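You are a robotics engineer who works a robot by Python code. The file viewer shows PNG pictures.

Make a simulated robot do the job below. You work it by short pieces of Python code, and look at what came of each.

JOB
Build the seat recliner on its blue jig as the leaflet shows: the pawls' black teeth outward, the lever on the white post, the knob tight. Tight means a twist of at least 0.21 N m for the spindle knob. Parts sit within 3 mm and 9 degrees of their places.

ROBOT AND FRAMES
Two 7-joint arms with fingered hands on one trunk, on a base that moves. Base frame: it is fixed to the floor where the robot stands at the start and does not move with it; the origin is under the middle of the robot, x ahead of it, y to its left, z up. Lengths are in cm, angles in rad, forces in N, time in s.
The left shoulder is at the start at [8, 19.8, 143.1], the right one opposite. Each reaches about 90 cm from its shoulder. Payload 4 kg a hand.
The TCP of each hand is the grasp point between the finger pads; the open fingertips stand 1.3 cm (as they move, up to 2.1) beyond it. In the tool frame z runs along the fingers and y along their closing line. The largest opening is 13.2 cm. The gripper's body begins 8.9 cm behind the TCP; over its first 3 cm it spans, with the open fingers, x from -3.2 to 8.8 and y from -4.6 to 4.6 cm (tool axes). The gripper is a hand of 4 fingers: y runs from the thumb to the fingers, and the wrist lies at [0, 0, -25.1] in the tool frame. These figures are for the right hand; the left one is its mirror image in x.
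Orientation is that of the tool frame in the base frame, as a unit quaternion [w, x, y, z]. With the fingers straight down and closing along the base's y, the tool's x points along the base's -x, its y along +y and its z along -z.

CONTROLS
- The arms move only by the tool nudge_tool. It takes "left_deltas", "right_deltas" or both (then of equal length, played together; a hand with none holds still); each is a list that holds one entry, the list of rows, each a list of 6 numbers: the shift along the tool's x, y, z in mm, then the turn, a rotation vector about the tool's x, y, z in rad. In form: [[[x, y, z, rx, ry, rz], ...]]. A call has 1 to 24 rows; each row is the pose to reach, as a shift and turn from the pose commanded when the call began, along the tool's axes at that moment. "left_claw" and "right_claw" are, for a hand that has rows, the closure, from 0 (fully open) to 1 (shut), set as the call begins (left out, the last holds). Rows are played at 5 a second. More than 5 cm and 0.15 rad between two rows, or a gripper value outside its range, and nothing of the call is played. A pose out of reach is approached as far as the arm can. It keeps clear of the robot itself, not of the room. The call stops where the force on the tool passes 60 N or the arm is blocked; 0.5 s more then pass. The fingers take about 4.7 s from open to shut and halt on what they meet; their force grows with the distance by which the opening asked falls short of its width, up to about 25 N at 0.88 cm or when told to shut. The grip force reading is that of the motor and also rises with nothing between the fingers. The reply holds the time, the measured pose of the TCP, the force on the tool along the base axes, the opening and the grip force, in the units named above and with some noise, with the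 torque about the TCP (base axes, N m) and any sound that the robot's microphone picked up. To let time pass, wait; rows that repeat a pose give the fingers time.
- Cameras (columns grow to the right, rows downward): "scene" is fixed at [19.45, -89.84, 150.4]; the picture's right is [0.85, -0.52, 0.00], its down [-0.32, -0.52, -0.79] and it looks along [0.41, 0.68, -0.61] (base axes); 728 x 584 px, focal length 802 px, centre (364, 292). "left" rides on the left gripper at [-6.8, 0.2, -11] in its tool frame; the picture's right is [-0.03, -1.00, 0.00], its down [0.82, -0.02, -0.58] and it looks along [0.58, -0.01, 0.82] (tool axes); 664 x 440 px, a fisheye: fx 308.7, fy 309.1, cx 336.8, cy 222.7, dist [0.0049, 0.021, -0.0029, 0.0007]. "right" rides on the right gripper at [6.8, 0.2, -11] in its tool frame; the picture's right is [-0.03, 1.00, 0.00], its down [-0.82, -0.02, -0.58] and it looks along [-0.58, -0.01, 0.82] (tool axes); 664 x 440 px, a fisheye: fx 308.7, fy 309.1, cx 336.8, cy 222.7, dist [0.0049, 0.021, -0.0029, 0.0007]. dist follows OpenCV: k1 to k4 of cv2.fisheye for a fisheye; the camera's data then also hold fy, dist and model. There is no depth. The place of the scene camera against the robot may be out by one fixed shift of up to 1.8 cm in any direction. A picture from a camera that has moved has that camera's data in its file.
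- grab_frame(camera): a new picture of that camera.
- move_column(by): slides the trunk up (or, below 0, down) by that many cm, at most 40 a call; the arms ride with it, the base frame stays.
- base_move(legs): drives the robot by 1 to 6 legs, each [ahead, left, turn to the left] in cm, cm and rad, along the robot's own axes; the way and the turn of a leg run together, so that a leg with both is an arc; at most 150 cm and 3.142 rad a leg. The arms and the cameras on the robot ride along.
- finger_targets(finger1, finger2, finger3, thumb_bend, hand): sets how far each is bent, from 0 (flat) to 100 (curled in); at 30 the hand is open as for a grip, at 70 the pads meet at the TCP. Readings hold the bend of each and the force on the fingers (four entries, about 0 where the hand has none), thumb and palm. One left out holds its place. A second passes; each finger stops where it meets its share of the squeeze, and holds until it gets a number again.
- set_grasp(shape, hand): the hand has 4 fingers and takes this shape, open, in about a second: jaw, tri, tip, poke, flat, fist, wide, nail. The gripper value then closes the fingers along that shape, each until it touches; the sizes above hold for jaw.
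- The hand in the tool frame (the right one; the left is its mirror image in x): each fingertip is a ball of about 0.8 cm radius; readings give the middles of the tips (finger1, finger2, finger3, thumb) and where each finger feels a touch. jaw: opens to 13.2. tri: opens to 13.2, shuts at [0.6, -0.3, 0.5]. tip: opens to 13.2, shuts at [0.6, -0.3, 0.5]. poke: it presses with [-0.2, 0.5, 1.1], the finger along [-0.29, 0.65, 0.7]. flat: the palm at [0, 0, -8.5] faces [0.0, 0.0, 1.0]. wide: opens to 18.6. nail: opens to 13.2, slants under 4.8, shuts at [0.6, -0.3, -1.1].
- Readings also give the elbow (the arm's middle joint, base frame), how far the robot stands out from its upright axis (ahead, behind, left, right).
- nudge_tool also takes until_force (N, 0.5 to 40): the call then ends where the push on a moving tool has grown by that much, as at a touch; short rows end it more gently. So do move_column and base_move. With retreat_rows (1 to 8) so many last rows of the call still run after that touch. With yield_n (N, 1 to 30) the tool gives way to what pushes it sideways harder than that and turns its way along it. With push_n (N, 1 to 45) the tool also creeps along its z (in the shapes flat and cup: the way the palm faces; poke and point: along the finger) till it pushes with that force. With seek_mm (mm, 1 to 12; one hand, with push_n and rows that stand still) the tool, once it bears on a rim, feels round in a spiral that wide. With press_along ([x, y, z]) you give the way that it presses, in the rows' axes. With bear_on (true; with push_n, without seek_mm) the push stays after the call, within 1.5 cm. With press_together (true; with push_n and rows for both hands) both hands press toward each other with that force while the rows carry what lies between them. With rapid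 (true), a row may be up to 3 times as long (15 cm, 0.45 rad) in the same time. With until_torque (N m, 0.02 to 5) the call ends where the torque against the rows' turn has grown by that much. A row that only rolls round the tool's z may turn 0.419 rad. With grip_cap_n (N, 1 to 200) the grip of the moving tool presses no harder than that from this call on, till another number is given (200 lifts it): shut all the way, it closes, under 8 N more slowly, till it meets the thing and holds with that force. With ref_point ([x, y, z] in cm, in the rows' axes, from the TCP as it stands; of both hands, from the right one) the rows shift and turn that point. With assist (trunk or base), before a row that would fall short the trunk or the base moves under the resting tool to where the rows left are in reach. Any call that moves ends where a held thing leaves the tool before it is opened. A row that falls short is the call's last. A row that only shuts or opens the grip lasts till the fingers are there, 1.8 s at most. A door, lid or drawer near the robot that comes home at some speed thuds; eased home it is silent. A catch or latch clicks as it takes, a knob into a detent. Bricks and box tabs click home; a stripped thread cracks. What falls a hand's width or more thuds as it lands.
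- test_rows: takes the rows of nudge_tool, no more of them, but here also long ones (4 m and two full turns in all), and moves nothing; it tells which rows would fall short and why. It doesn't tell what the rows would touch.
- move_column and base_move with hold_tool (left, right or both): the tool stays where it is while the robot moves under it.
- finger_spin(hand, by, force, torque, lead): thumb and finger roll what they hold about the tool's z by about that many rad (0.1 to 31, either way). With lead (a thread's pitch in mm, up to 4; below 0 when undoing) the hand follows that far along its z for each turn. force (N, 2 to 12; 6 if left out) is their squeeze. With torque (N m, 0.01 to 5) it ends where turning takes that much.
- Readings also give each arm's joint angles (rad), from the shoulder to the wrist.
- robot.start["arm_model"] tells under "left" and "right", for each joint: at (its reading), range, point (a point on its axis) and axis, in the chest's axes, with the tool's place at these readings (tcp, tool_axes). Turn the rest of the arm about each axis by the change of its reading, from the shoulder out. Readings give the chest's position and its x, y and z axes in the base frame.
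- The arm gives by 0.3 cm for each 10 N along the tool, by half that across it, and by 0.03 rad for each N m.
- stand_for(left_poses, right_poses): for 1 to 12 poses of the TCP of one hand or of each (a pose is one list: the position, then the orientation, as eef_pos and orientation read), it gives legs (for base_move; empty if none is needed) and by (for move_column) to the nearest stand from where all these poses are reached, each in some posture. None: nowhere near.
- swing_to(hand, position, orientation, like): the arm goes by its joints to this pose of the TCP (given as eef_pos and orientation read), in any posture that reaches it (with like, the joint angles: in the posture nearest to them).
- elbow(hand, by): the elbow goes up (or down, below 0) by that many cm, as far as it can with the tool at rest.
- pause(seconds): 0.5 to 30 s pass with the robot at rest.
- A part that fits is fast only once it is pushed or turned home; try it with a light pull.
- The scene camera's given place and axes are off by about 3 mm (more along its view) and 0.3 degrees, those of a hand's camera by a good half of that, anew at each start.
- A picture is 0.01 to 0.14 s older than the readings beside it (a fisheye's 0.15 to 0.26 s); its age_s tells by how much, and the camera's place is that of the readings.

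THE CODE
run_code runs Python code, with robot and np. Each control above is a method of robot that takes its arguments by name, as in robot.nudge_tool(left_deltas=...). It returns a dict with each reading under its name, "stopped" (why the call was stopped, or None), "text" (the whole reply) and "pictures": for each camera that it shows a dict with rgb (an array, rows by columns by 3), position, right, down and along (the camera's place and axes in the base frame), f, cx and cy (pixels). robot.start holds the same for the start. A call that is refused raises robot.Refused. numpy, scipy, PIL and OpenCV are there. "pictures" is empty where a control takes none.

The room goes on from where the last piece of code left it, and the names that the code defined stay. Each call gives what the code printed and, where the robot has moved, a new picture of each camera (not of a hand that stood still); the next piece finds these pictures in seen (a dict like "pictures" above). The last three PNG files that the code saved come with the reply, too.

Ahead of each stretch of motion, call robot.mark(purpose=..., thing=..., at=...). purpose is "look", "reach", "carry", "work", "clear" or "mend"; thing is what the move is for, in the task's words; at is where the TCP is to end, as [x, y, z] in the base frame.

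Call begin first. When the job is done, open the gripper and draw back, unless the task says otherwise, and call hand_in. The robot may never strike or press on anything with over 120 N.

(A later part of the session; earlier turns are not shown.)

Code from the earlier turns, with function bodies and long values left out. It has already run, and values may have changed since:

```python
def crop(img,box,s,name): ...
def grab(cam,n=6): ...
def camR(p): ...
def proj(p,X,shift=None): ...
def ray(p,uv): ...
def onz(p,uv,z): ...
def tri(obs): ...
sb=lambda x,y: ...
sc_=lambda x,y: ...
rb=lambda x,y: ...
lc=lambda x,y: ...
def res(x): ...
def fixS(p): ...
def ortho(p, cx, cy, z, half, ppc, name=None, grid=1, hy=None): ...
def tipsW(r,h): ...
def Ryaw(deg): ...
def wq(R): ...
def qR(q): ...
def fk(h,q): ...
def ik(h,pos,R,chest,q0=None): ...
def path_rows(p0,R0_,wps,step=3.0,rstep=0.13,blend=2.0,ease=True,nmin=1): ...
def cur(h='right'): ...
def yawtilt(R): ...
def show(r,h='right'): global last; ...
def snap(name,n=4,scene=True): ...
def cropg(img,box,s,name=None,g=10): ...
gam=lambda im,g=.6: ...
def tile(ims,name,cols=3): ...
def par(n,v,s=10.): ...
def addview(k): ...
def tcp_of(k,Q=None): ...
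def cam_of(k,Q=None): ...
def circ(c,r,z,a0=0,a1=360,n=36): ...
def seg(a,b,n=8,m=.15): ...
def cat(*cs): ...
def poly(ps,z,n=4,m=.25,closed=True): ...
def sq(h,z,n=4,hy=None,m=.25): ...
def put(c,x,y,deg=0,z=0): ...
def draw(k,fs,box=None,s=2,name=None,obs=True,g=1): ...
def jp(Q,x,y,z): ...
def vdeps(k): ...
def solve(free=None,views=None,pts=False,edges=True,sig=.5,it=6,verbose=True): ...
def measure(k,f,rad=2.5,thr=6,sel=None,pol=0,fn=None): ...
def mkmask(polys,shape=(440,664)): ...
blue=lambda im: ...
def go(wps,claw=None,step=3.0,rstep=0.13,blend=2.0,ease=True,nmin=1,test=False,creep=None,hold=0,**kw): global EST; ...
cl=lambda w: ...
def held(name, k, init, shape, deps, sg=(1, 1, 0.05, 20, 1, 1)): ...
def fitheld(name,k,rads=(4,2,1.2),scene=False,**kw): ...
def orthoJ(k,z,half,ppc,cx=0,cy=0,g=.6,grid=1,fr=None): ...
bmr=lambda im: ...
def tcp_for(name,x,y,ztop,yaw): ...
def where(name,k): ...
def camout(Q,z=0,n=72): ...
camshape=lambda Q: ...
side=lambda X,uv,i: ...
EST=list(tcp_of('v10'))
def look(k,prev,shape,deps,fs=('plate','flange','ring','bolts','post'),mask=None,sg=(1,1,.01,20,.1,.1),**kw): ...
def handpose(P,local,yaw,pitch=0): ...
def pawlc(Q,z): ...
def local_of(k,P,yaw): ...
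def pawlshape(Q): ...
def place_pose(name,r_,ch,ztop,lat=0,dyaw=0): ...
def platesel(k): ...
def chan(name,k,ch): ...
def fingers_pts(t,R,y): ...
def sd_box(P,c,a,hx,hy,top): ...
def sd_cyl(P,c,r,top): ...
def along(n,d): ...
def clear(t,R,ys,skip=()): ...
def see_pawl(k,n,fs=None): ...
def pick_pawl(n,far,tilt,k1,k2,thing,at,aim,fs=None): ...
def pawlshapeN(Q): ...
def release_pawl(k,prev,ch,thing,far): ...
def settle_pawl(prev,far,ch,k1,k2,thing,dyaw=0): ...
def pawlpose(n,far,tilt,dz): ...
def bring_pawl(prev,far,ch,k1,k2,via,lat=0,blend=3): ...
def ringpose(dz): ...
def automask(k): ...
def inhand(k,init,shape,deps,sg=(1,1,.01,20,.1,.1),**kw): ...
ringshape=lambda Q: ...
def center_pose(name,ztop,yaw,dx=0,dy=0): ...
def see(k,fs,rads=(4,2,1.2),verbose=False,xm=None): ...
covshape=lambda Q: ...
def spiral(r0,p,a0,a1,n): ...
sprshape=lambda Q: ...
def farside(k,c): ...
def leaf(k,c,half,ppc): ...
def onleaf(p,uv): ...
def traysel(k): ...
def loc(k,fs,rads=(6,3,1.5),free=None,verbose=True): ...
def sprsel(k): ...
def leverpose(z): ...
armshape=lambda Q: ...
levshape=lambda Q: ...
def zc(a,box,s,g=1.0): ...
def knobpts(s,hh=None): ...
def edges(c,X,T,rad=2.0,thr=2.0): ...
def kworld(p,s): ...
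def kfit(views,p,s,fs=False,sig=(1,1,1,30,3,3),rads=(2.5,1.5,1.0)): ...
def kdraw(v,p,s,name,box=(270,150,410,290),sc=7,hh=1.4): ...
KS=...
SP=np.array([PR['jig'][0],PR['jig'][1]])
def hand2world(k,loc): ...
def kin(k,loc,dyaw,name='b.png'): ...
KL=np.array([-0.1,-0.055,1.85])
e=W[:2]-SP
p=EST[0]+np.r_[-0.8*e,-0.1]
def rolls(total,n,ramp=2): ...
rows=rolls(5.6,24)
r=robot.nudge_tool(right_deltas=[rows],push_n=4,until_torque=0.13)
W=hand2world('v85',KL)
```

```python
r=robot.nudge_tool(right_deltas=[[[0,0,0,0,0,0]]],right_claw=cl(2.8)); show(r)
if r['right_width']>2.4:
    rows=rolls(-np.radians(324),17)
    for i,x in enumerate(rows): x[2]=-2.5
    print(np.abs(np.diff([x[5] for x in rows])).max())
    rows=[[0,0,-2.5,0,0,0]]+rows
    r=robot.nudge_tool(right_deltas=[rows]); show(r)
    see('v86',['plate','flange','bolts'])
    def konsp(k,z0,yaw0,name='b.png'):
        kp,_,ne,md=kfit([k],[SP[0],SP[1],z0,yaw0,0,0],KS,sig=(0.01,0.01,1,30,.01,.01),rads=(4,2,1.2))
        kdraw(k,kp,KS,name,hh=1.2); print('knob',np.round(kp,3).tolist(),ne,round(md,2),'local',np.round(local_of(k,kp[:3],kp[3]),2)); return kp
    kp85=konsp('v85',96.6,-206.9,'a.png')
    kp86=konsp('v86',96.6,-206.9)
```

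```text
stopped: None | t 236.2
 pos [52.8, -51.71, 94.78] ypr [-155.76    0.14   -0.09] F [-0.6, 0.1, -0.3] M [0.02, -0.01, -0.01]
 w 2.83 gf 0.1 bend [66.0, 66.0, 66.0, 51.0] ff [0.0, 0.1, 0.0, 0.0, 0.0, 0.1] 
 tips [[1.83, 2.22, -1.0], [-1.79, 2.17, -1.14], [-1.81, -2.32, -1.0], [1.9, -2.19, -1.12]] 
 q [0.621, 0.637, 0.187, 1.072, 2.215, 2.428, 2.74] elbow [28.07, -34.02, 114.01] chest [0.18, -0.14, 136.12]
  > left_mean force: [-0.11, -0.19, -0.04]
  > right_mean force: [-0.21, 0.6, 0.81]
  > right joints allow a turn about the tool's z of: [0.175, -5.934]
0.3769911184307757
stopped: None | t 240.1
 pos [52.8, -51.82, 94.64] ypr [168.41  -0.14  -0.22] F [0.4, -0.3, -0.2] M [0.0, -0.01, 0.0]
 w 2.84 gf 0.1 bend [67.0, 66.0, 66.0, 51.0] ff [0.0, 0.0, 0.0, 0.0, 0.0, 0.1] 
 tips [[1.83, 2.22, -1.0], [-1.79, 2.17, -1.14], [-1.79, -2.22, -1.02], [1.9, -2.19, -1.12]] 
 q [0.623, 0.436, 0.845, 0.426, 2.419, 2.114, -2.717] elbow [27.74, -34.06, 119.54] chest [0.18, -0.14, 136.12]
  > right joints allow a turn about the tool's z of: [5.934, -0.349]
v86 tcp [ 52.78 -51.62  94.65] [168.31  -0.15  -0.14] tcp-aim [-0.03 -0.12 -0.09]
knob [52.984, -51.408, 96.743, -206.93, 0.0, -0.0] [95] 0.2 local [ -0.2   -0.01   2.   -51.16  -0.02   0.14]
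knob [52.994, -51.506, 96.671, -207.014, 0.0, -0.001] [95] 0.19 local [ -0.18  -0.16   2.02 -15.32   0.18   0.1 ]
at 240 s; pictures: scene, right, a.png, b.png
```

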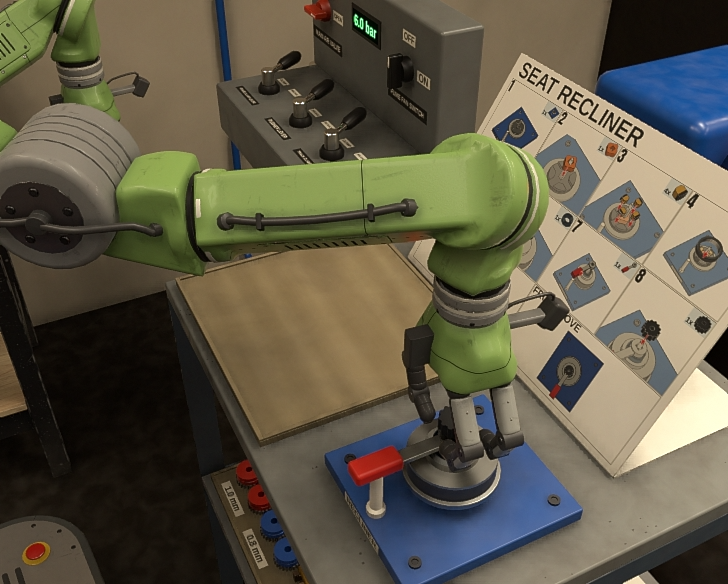

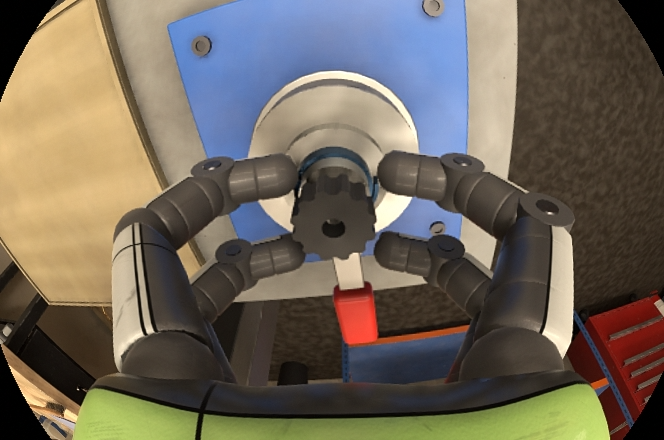

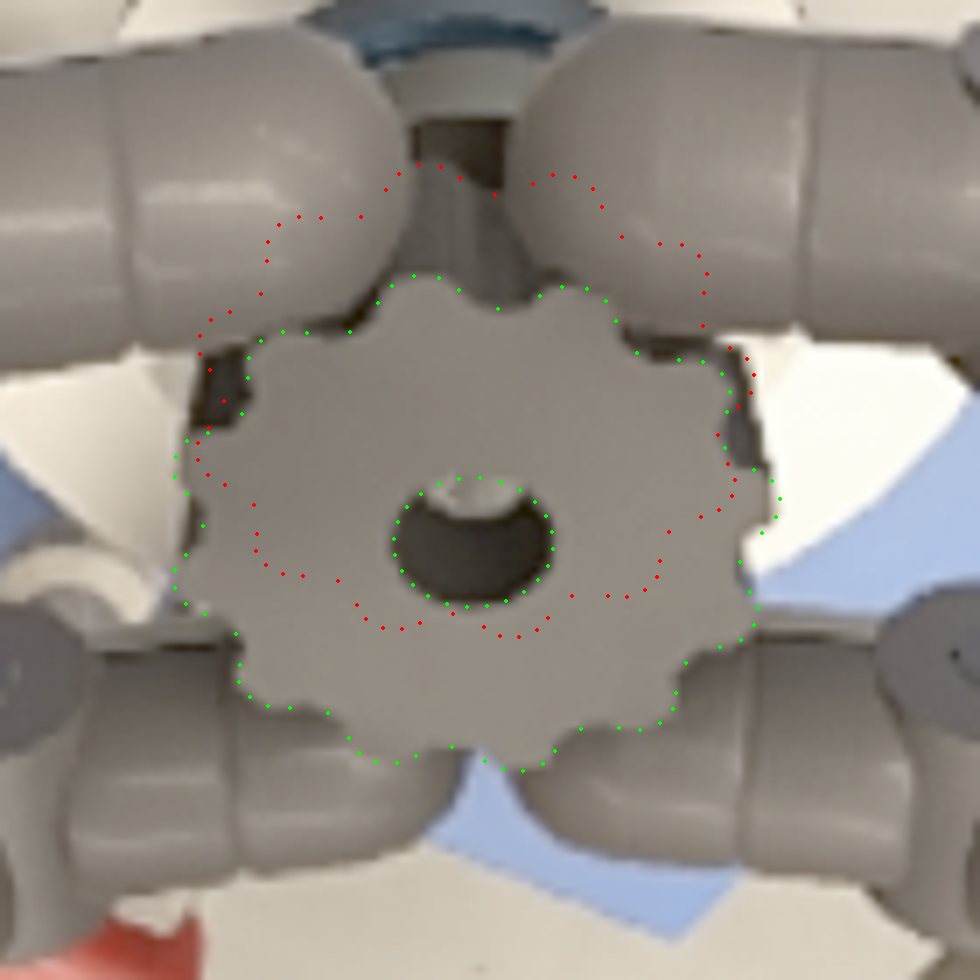

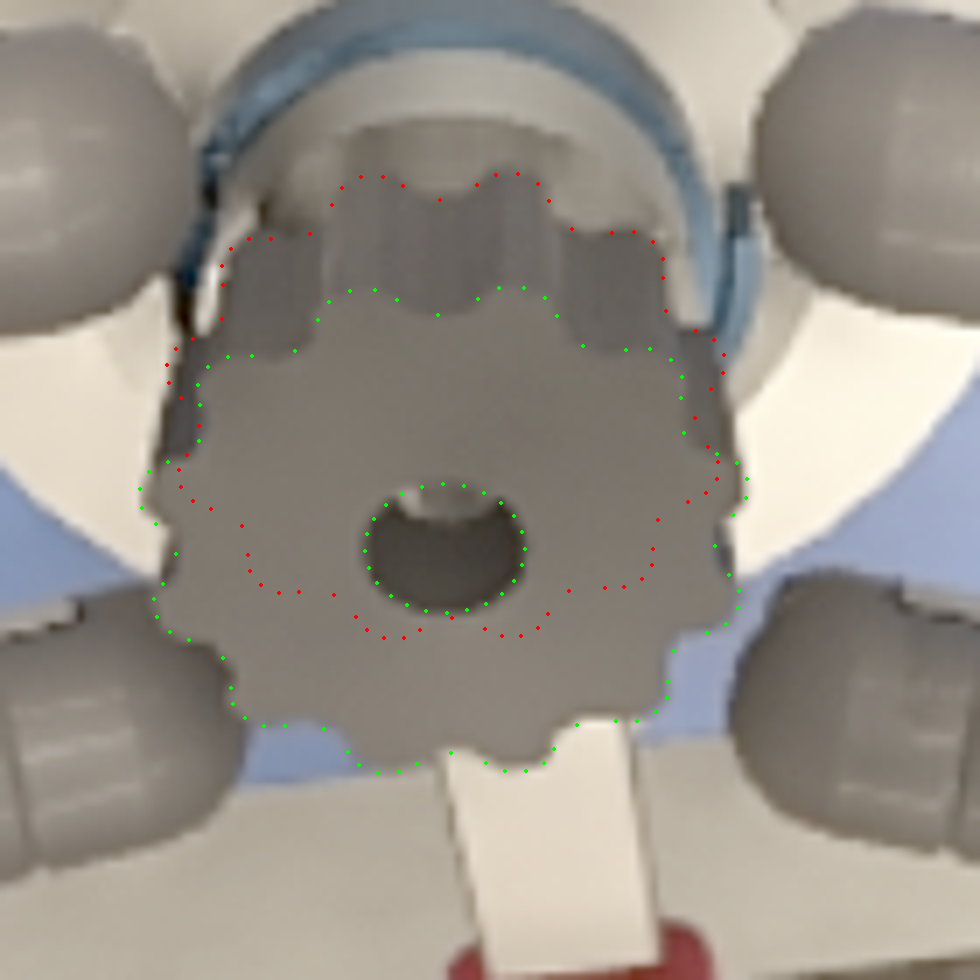

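```python
r=robot.nudge_tool(right_deltas=[[[0,-0.8,-2.0,0,0,0]]*2],right_claw=1,grip_cap_n=6); show(r)
if r['right_gripper_force']<4:
    r=robot.pause(seconds=0.6); show(r)
rows=rolls(2.8,24,1)
r=robot.nudge_tool(right_deltas=[rows],push_n=2.5,until_torque=0.12); show(r)
see('v87',['plate','flange','bolts'])
def konsp(k,z0,yaw0,name='b.png'):
    kp,_,ne,md=kfit([k],[SP[0],SP[1],z0,yaw0,0,0],KS,sig=(1,1,1,30,.01,.01),rads=(4,2,1.2))
    kdraw(k,kp,KS,name,hh=1.2)
    cp_=np.array(cam_of(k)['position']); d=kp[:3]-cp_; t_=np.dot(SP-cp_[:2],d[:2])/np.dot(d[:2],d[:2]); A_=cp_+t_*d
    print('knob on axis',np.round(A_,3).tolist(),'yaw',round(kp[3],1),ne,round(md,2),'local',np.round(local_of(k,A_,kp[3]),2)); return np.r_[A_,kp[3]]
kp84=konsp('v84',96.95,112.1);kp85=konsp('v85',96.6,-206.9);kp86=konsp('v86',96.6,-206.9)
kp87=konsp('v87',EST[0][2]+1.75,yawtilt(EST[1])[0]-15)
```

```text
stopped: None | t 241.0
 pos [52.66, -51.66, 94.9] ypr [168.18  -0.28  -0.43] F [1.0, 0.9, 0.1] M [0.01, 0.02, -0.02]
 w 1.2 gf 0.0 bend [72.0, 72.0, 72.0, 57.0] ff [0.6, 0.1, 0.8, 0.1, 0.5, 0.0] 
 tips [[1.85, 1.34, -0.99], [-1.82, 1.29, -1.13], [-1.74, -1.3, -0.97], [1.84, -1.52, -1.02]] 
 q [0.621, 0.433, 0.852, 0.426, 2.416, 2.122, -2.716] elbow [27.55, -33.82, 119.68] chest [0.18, -0.14, 136.12]
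  > right_touch: [[1.27, 0.76, -0.96], -, [-1.26, -0.94, -1.05], [1.24, -1.09, -1.02]]
  > right joints allow a turn about the tool's z of: [5.934, -0.349]
stopped: None | t 241.6
 pos [52.83, -51.82, 94.72] ypr [168.18  -0.28  -0.43] F [-0.5, 0.7, -0.7] M [0.0, -0.01, -0.03]
 w 0.77 gf 3.8 bend [73.0, 74.0, 73.0, 57.0] ff [4.5, 2.4, 4.0, 0.0, 2.8, 0.0] 
 tips [[1.84, 0.98, -1.08], [-1.78, 0.99, -1.03], [-1.78, -1.11, -1.17], [1.87, -1.35, -1.11]] 
 q [0.623, 0.433, 0.85, 0.426, 2.416, 2.121, -2.716] elbow [27.55, -33.82, 119.68] chest [0.2, -0.16, 136.12]
  > left_mean force: [0.04, -0.11, -0.18]
  > right_mean force: [-0.18, -0.04, 0.35]
  > right_touch: [[1.4, 0.63, -0.99], [-1.25, 0.6, -1.07], [-1.34, -0.82, -1.04], [1.42, -0.98, -1.07]]
stopped: None | t 246.8
 pos [52.84, -51.53, 94.68] ypr [ 7.45 -0.24  0.1 ] F [1.0, 4.1, 2.0] M [-0.02, 0.05, 0.02]
 w 0.73 gf 5.7 bend [74.0, 74.0, 74.0, 57.0] ff [9.1, 4.3, 9.2, 0.0, 2.8, 0.1] 
 tips [[1.84, 0.98, -1.08], [-1.82, 0.89, -1.2], [-1.78, -0.99, -1.15], [1.87, -1.29, -1.17]] 
 q [0.62, 0.515, 0.49, 0.827, 2.293, 2.314, -0.028] elbow [27.28, -33.94, 115.4] chest [0.28, 0.06, 135.98]
  > right_touch: [[1.34, 0.7, -1.11], [-1.29, 0.56, -1.22], [-1.38, -0.79, -1.29], [1.35, -0.92, -1.23]]
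  > right joints allow a turn about the tool's z of: [3.142, -3.142]
v87 tcp [ 52.93 -51.53  94.62] [ 7.47 -0.16  0.02] tcp-aim [ 0.15  0.09 -0.03]
knob on axis [52.877, -51.527, 96.978] yaw 112.2 [91] 0.18 local [ -0.1   -0.06   1.85 -52.69  -0.     0.12]
knob on axis [52.863, -51.46, 96.562] yaw -206.9 [95] 0.22 local [ -0.06  -0.01   1.82 -51.15  -0.02   0.14]
knob on axis [52.89, -51.48, 96.526] yaw -207.0 [95] 0.2 local [ -0.07  -0.16   1.87 -15.31   0.18   0.1 ]
knob on axis [52.89, -51.56, 96.465] yaw -3.5 [95] 0.22 local [ -0.04  -0.03   1.84 -10.97   0.15  -0.05]
at 247 s; pictures: scene, right, b.png
```

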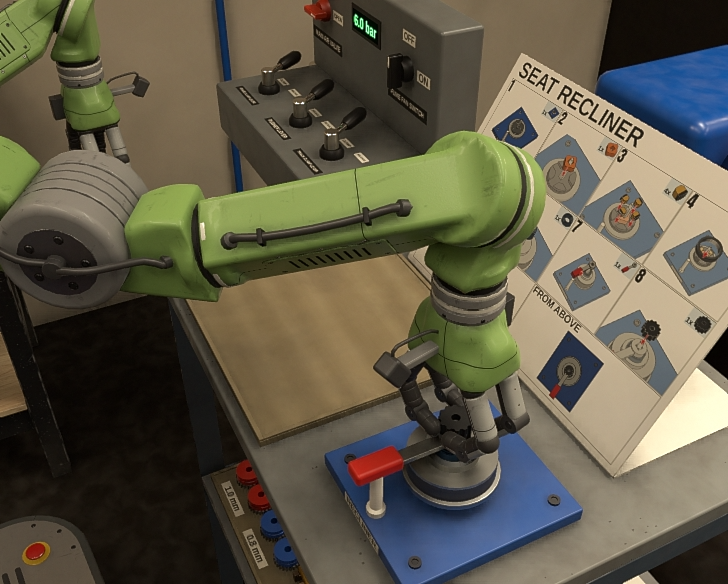

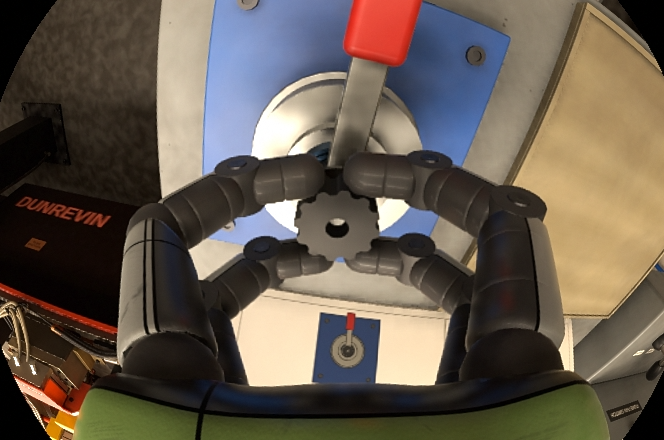

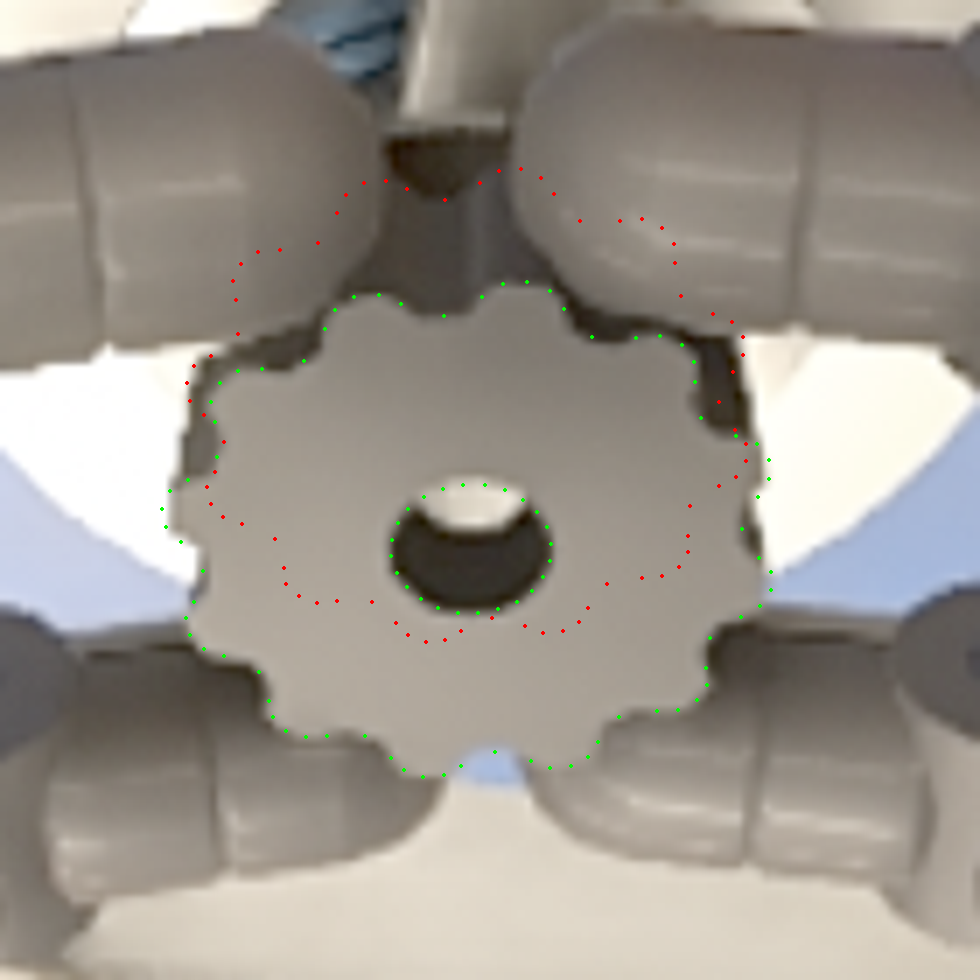

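```python
rows=rolls(2.85,24,1)
for i,x in enumerate(rows): x[1]=0.5*min(1,(i+1)/4)
r=robot.nudge_tool(right_deltas=[rows],push_n=2.5,until_torque=0.12); show(r)
see('v88',['plate','flange','bolts'])
kp88=konsp('v88',EST[0][2]+1.82,yawtilt(EST[1])[0]-11)
```

```text
stopped: None | t 252.0
 pos [52.94, -51.69, 94.58] ypr [-155.63    0.27   -0.18] F [2.0, -1.2, 2.2] M [0.02, 0.02, 0.03]
 w 0.71 gf 6.0 bend [74.0, 75.0, 74.0, 57.0] ff [10.1, 4.0, 8.5, 0.0, 4.5, 0.0] 
 tips [[1.84, 0.98, -1.08], [-1.85, 0.8, -1.14], [-1.77, -0.96, -1.21], [1.87, -1.29, -1.17]] 
 q [0.623, 0.651, 0.152, 1.091, 2.218, 2.426, 2.738] elbow [28.29, -34.13, 113.69] chest [0.27, -0.18, 136.08]
  > right_touch: [[1.44, 0.69, -1.08], [-1.24, 0.62, -1.27], [-1.24, -0.78, -1.2], [1.41, -1.01, -1.19]]
  > right joints allow a turn about the tool's z of: [0.175, -5.934]
v88 tcp [ 52.83 -51.53  94.5 ] [-155.53    0.27   -0.25] tcp-aim [-0.1  -0.   -0.12]
knob on axis [52.866, -51.465, 96.372] yaw -166.4 [92] 0.16 local [ -0.06  -0.05   1.87 -10.9   -0.21   0.3 ]
at 252 s; pictures: scene, right, b.png
```

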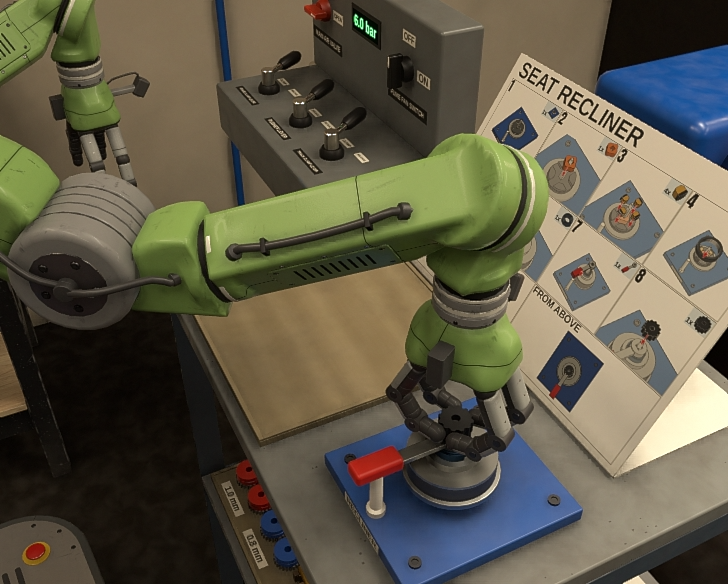

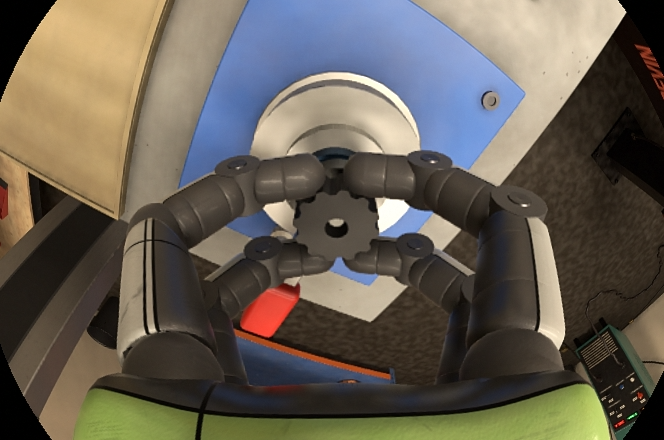

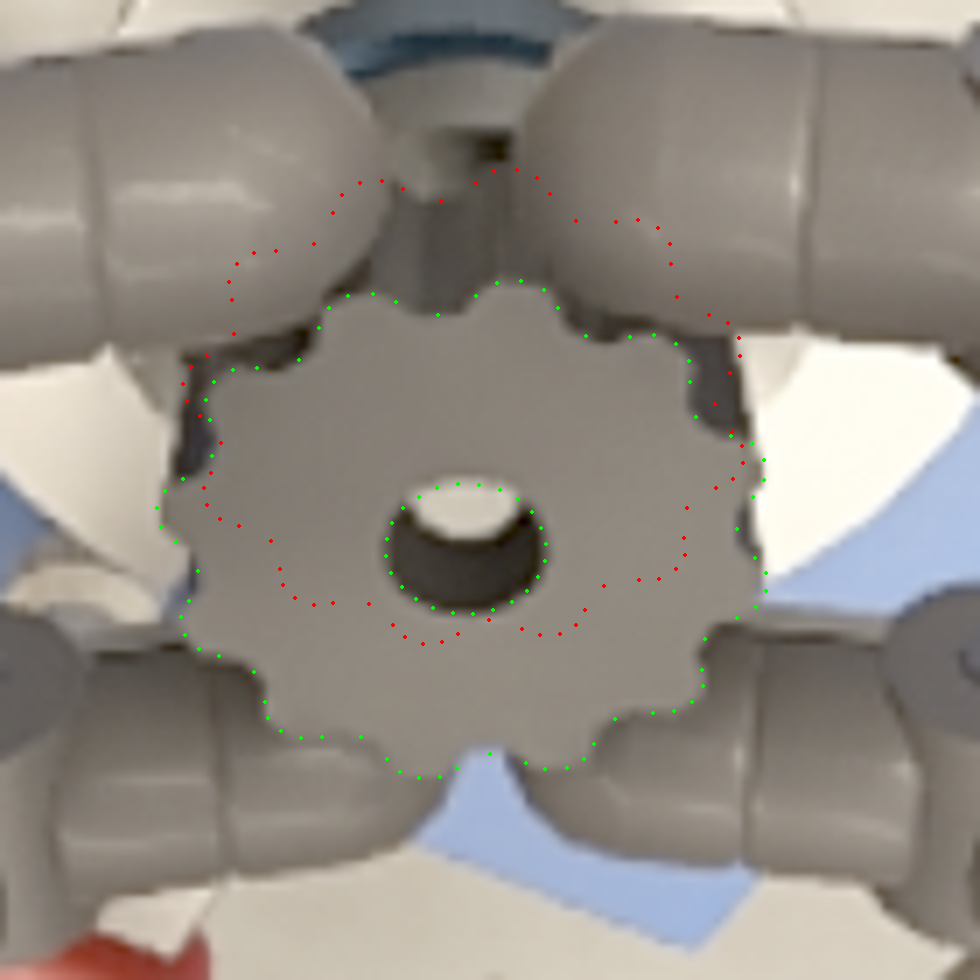

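```python
r=robot.nudge_tool(right_deltas=[[[0,0,0,0,0,0]]],right_claw=cl(2.8))
print(r['right_width'])
if r['right_width']>2.4:
    rows=rolls(-np.radians(304),16)
    for i,x in enumerate(rows): x[2]=-3.5
    r=robot.nudge_tool(right_deltas=[rows]); show(r)
    see('v89',['plate','flange','bolts'])
    kp89=konsp('v89',96.37,-166.4)
```

```text
2.82
stopped: None | t 256.6
 pos [52.72, -51.7, 94.59] ypr [148.68  -0.38  -0.49] F [0.2, 0.2, -0.6] M [0.0, 0.0, 0.01]
 w 2.87 gf 0.1 bend [66.0, 67.0, 66.0, 51.0] ff [0.0, 0.1, 0.0, 0.0, 0.0, 0.0] 
 tips [[1.79, 2.18, -1.06], [-1.77, 2.12, -1.1], [-1.79, -2.42, -1.15], [1.91, -2.22, -1.18]] 
 q [0.625, 0.438, 0.789, 0.508, 2.398, 2.161, -2.398] elbow [27.6, -33.86, 118.75] chest [0.29, -0.17, 136.08]
  > right joints allow a turn about the tool's z of: [5.585, -0.698]
v89 tcp [ 52.89 -51.49  94.66] [148.42  -0.31  -0.52] tcp-aim [0.06 0.04 0.16]
knob on axis [52.888, -51.5, 96.347] yaw -167.9 [93] 0.21 local [ 0.01 -0.01  1.69 43.7  -0.13  0.59]
at 257 s; pictures: scene, right, b.png
```

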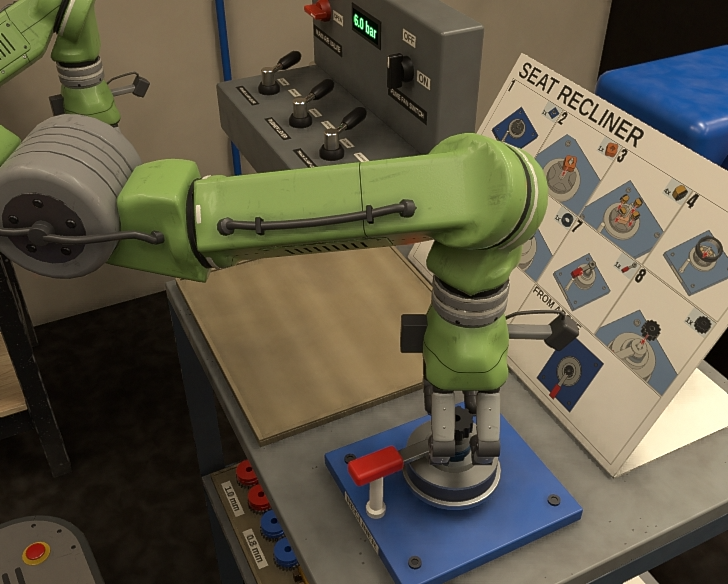

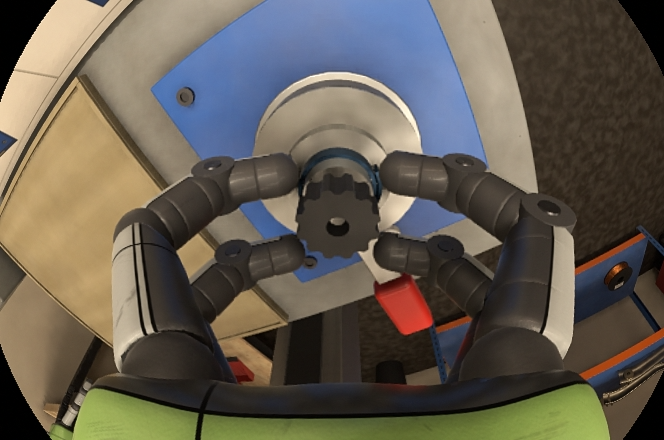

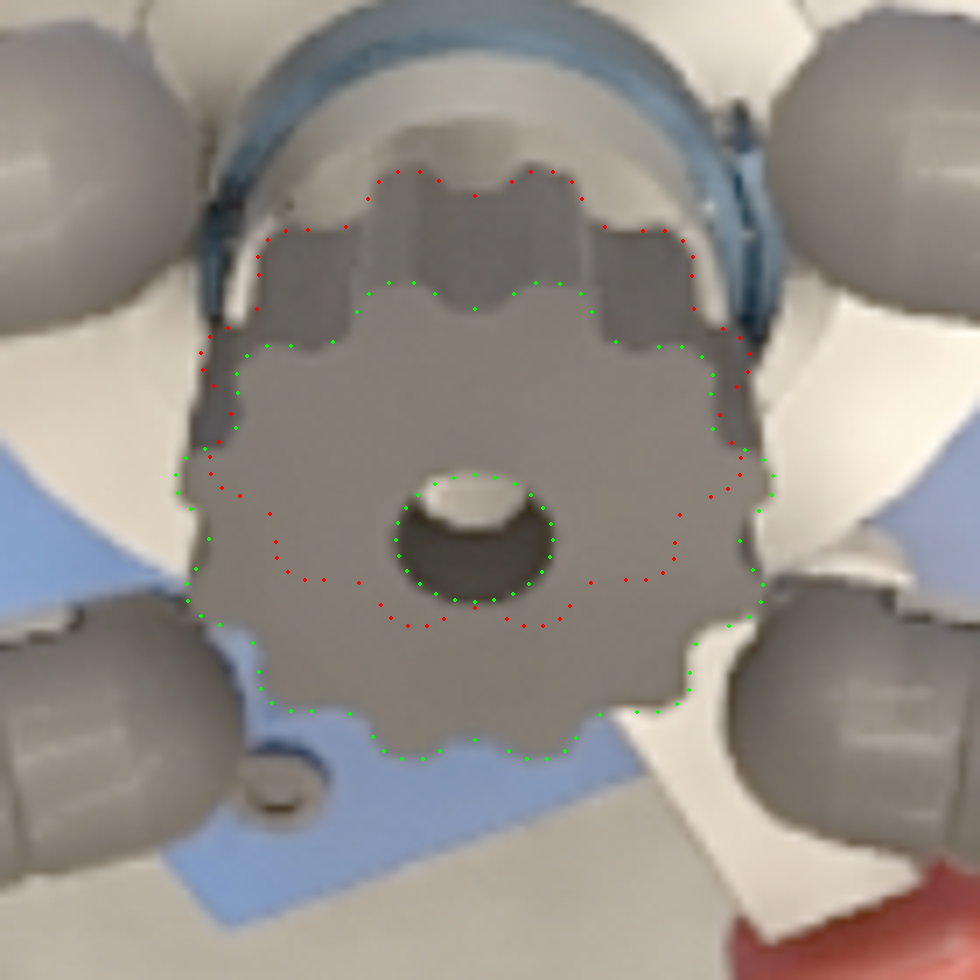

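```python
r=robot.nudge_tool(right_deltas=[[[0,0,0,0,0,0]]],right_claw=1,grip_cap_n=8); show(r)
rows=rolls(2.4,24,1)
r=robot.nudge_tool(right_deltas=[rows],push_n=2.5,until_torque=0.11); show(r)
see('v90',['plate','flange','bolts'])
kp90=konsp('v90',EST[0][2]+1.72,yawtilt(EST[1])[0]-11)
```

```text
stopped: None | t 258.5
 pos [52.69, -51.72, 94.55] ypr [148.32  -0.38  -0.49] F [0.6, -0.5, 0.0] M [0.03, -0.01, 0.0]
 w 0.69 gf 8.0 bend [74.0, 75.0, 74.0, 57.0] ff [7.0, 4.5, 5.2, 0.1, 4.5, 0.0] 
 tips [[1.82, 1.0, -1.07], [-1.82, 0.82, -1.18], [-1.79, -0.96, -1.2], [1.9, -1.21, -1.2]] 
 q [0.625, 0.436, 0.787, 0.51, 2.398, 2.161, -2.393] elbow [27.6, -33.86, 118.75] chest [0.28, -0.19, 136.08]
  > left_mean force: [-0.02, 0.06, 0.07]
  > right_mean force: [-0.21, -0.16, 0.1]
  > right_touch: [[1.37, 0.74, -1.14], [-1.33, 0.57, -1.18], [-1.35, -0.7, -1.26], [1.41, -0.9, -1.27]]
  > right joints allow a turn about the tool's z of: [5.585, -0.698]
stopped: None | t 263.8
 pos [52.84, -51.48, 94.49] ypr [11.02 -0.25  0.21] F [3.9, 2.0, 2.6] M [0.0, 0.07, -0.01]
 w 0.68 gf 7.8 bend [74.0, 75.0, 74.0, 58.0] ff [8.8, 5.5, 11.0, 0.1, 4.7, 0.1] 
 tips [[1.82, 1.0, -1.07], [-1.82, 0.82, -1.18], [-1.72, -0.91, -1.21], [1.9, -1.21, -1.2]] 
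 q [0.621, 0.513, 0.48, 0.843, 2.297, 2.318, -0.093] elbow [27.84, -33.86, 114.93] chest [0.32, 0.01, 135.96]
  > right_touch: [[1.41, 0.64, -1.12], [-1.29, 0.62, -1.28], [-1.39, -0.71, -1.18], [1.4, -0.88, -1.1]]
  > right joints allow a turn about the tool's z of: [3.142, -3.142]
v90 tcp [ 52.94 -51.46  94.46] [11.   -0.29  0.19] tcp-aim [ 0.05  0.03 -0.2 ]
knob on axis [52.889, -51.539, 96.336] yaw -1.7 [96] 0.19 local [ -0.06  -0.06   1.88 -12.7    0.24  -0.25]
at 264 s; pictures: scene, right, b.png
```

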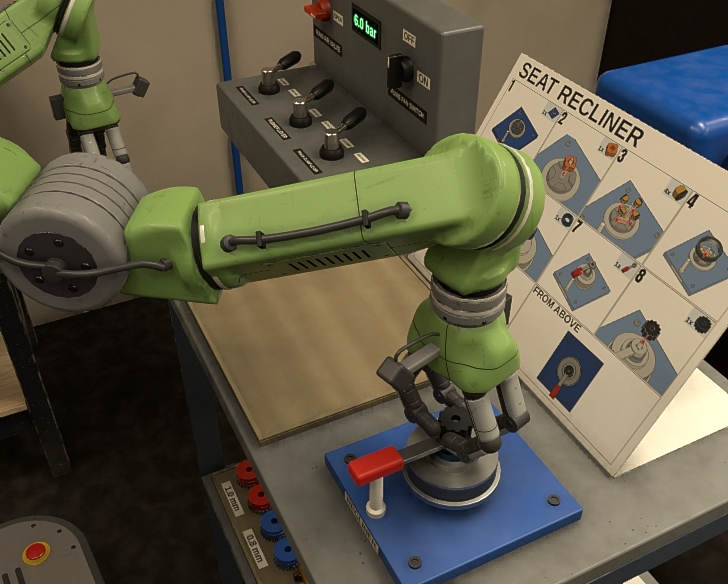

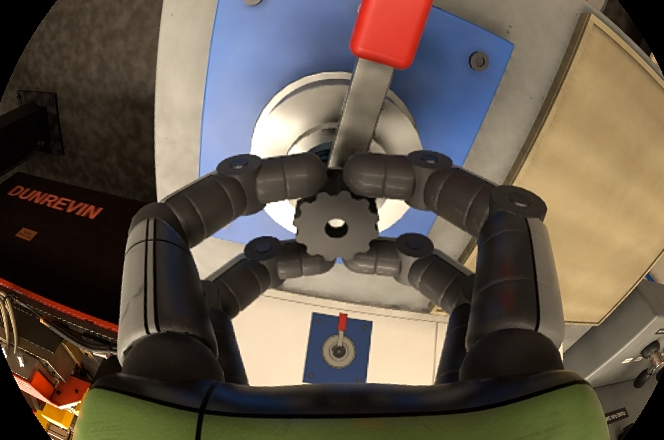

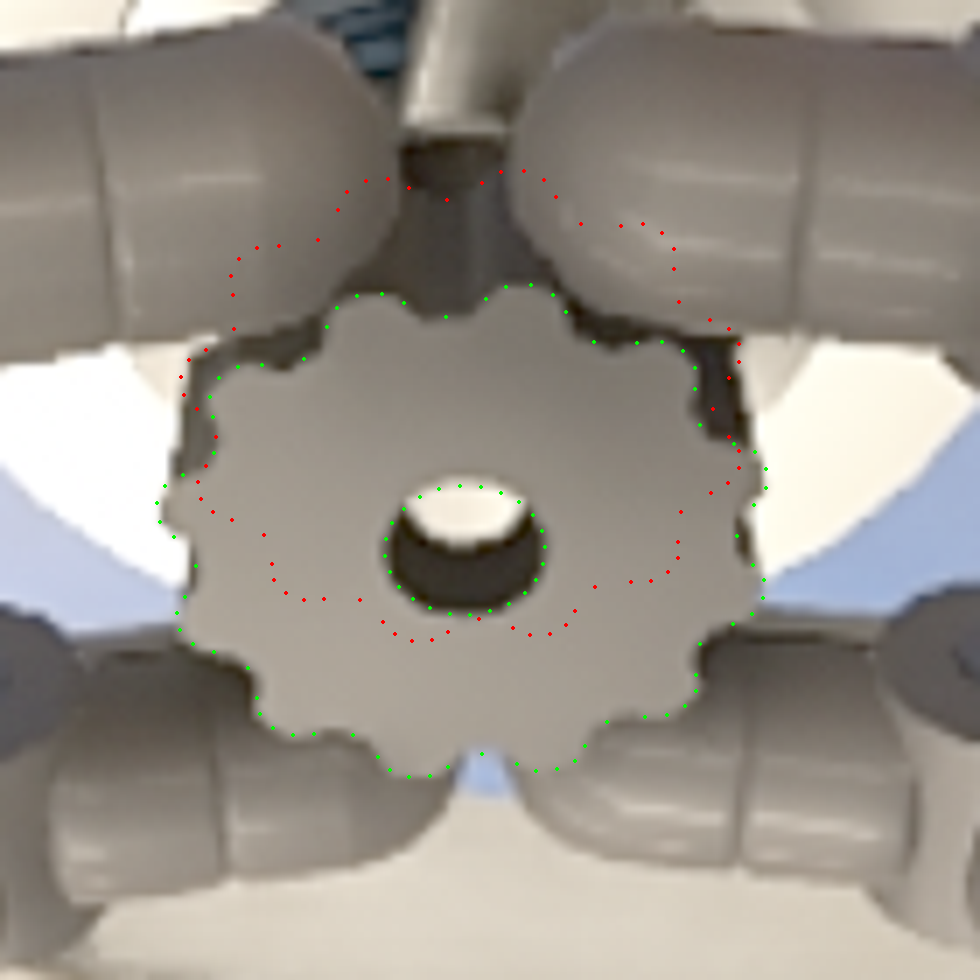

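```python
rows=rolls(2.85,24,1)
for i,x in enumerate(rows): x[0]=-0.4*min(1,(i+1)/4)
r=robot.nudge_tool(right_deltas=[rows],push_n=2.5,until_torque=0.11); show(r)
see('v91',['plate','flange','bolts'])
kp91=konsp('v91',EST[0][2]+1.86,yawtilt(EST[1])[0]-11)
```

```text
stopped: None | t 269.0
 pos [52.87, -51.69, 94.43] ypr [-152.59    0.19   -0.31] F [0.8, -2.2, 2.5] M [0.02, 0.0, -0.01]
 w 0.61 gf 7.6 bend [74.0, 75.0, 75.0, 58.0] ff [10.7, 5.0, 10.6, 0.1, 5.2, 0.1] 
 tips [[1.82, 1.0, -1.07], [-1.82, 0.82, -1.18], [-1.72, -0.91, -1.21], [1.9, -1.21, -1.2]] 
 q [0.621, 0.653, 0.143, 1.094, 2.222, 2.421, 2.688] elbow [28.16, -34.2, 113.35] chest [0.26, -0.14, 136.11]
  > right_touch: [[1.42, 0.69, -1.13], [-1.3, 0.6, -1.19], [-1.29, -0.64, -1.27], [1.43, -0.91, -1.17]]
  > right joints allow a turn about the tool's z of: [0.349, -5.934]
v91 tcp [ 52.82 -51.51  94.35] [-152.49    0.26   -0.26] tcp-aim [-0.13 -0.05 -0.11]
knob on axis [52.864, -51.467, 96.234] yaw -164.5 [96] 0.19 local [ -0.07  -0.03   1.88 -12.02  -0.2    0.31]
at 269 s; pictures: scene, right, b.png
```

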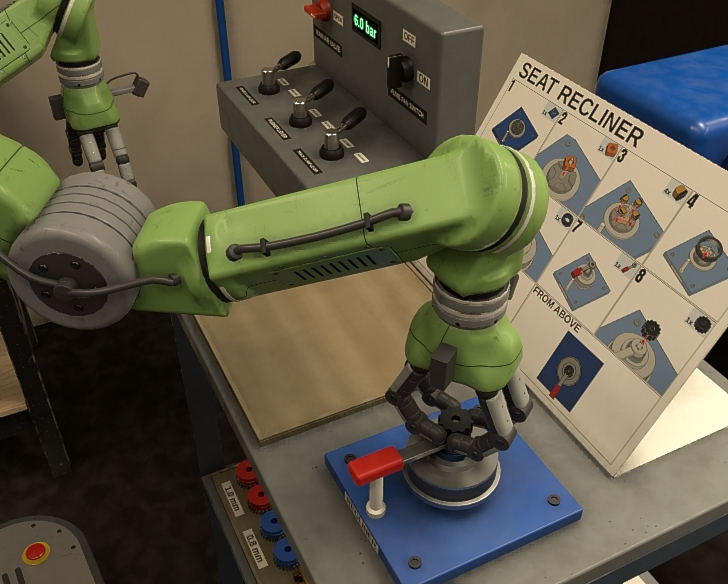

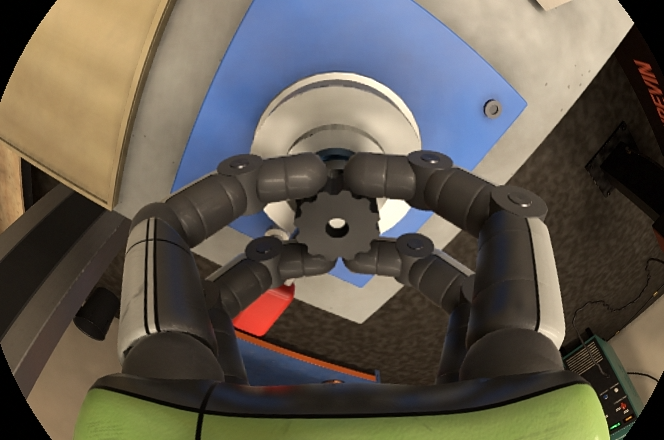

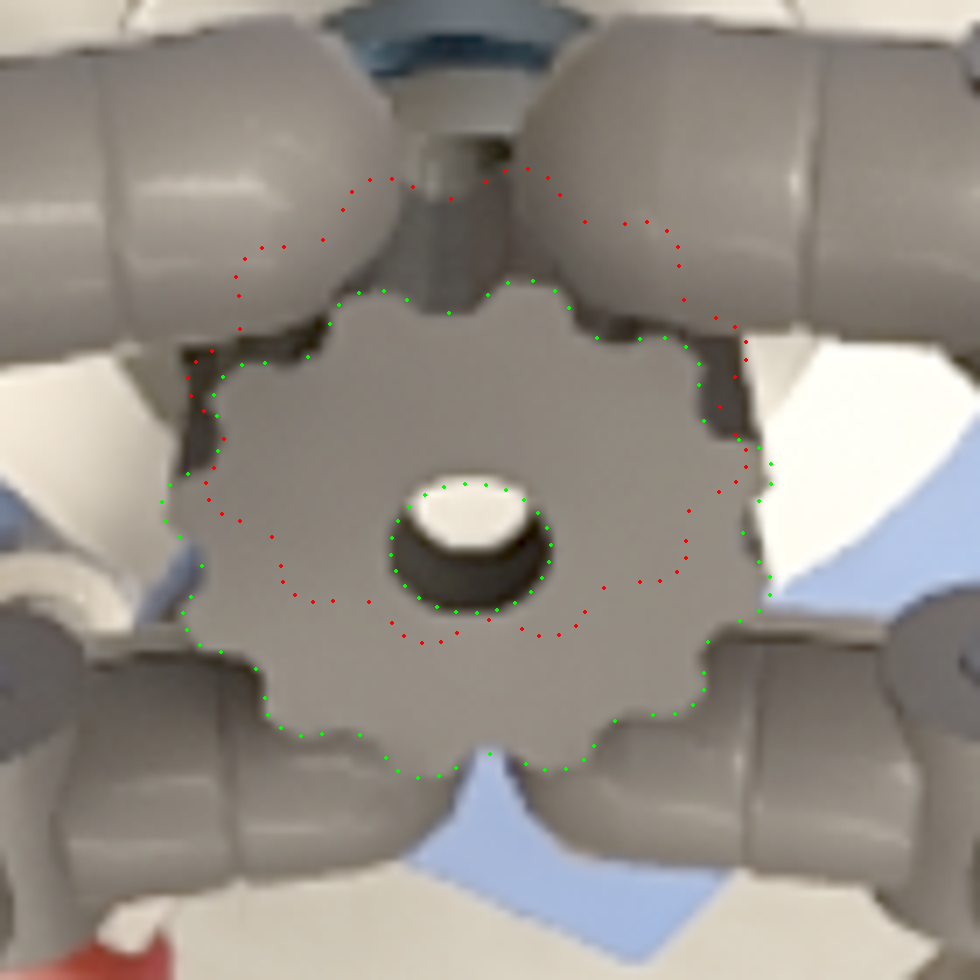

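```python
acc=np.mean([robot.grab_frame(camera='scene')['pictures']['scene']['rgb'].astype(float) for i in range(8)],0)
zc(acc,(335,385,515,525),7,0.7).save('a.png')
zc(cam_of('v79_s')['rgb'].astype(float),(335,385,515,525),7,0.7).save('b.png')
from PIL import ImageDraw
def rings(v,circs,name,box=(280,135,400,235),sc=10,g=0.7):
    c=cam_of(v); im=zc(c['rgb'].astype(float),box,sc,g); d=ImageDraw.Draw(im)
    for (rr_,z_,col) in circs:
        for x in circ(SP,rr_,z_,n=48)[0]:
            u=(proj(c,x)+0.5-np.array(box[:2]))*sc; d.ellipse([u[0]-2,u[1]-2,u[0]+2,u[1]+2],fill=col)
    im.save(name)
rings('v89',[(1.5,94.5,(0,255,0)),(1.5,93.6,(255,0,255)),(1.0,94.55,(255,0,0))],'c.png')
```

```text
at 269 s; pictures: a.png, b.png, c.png
```

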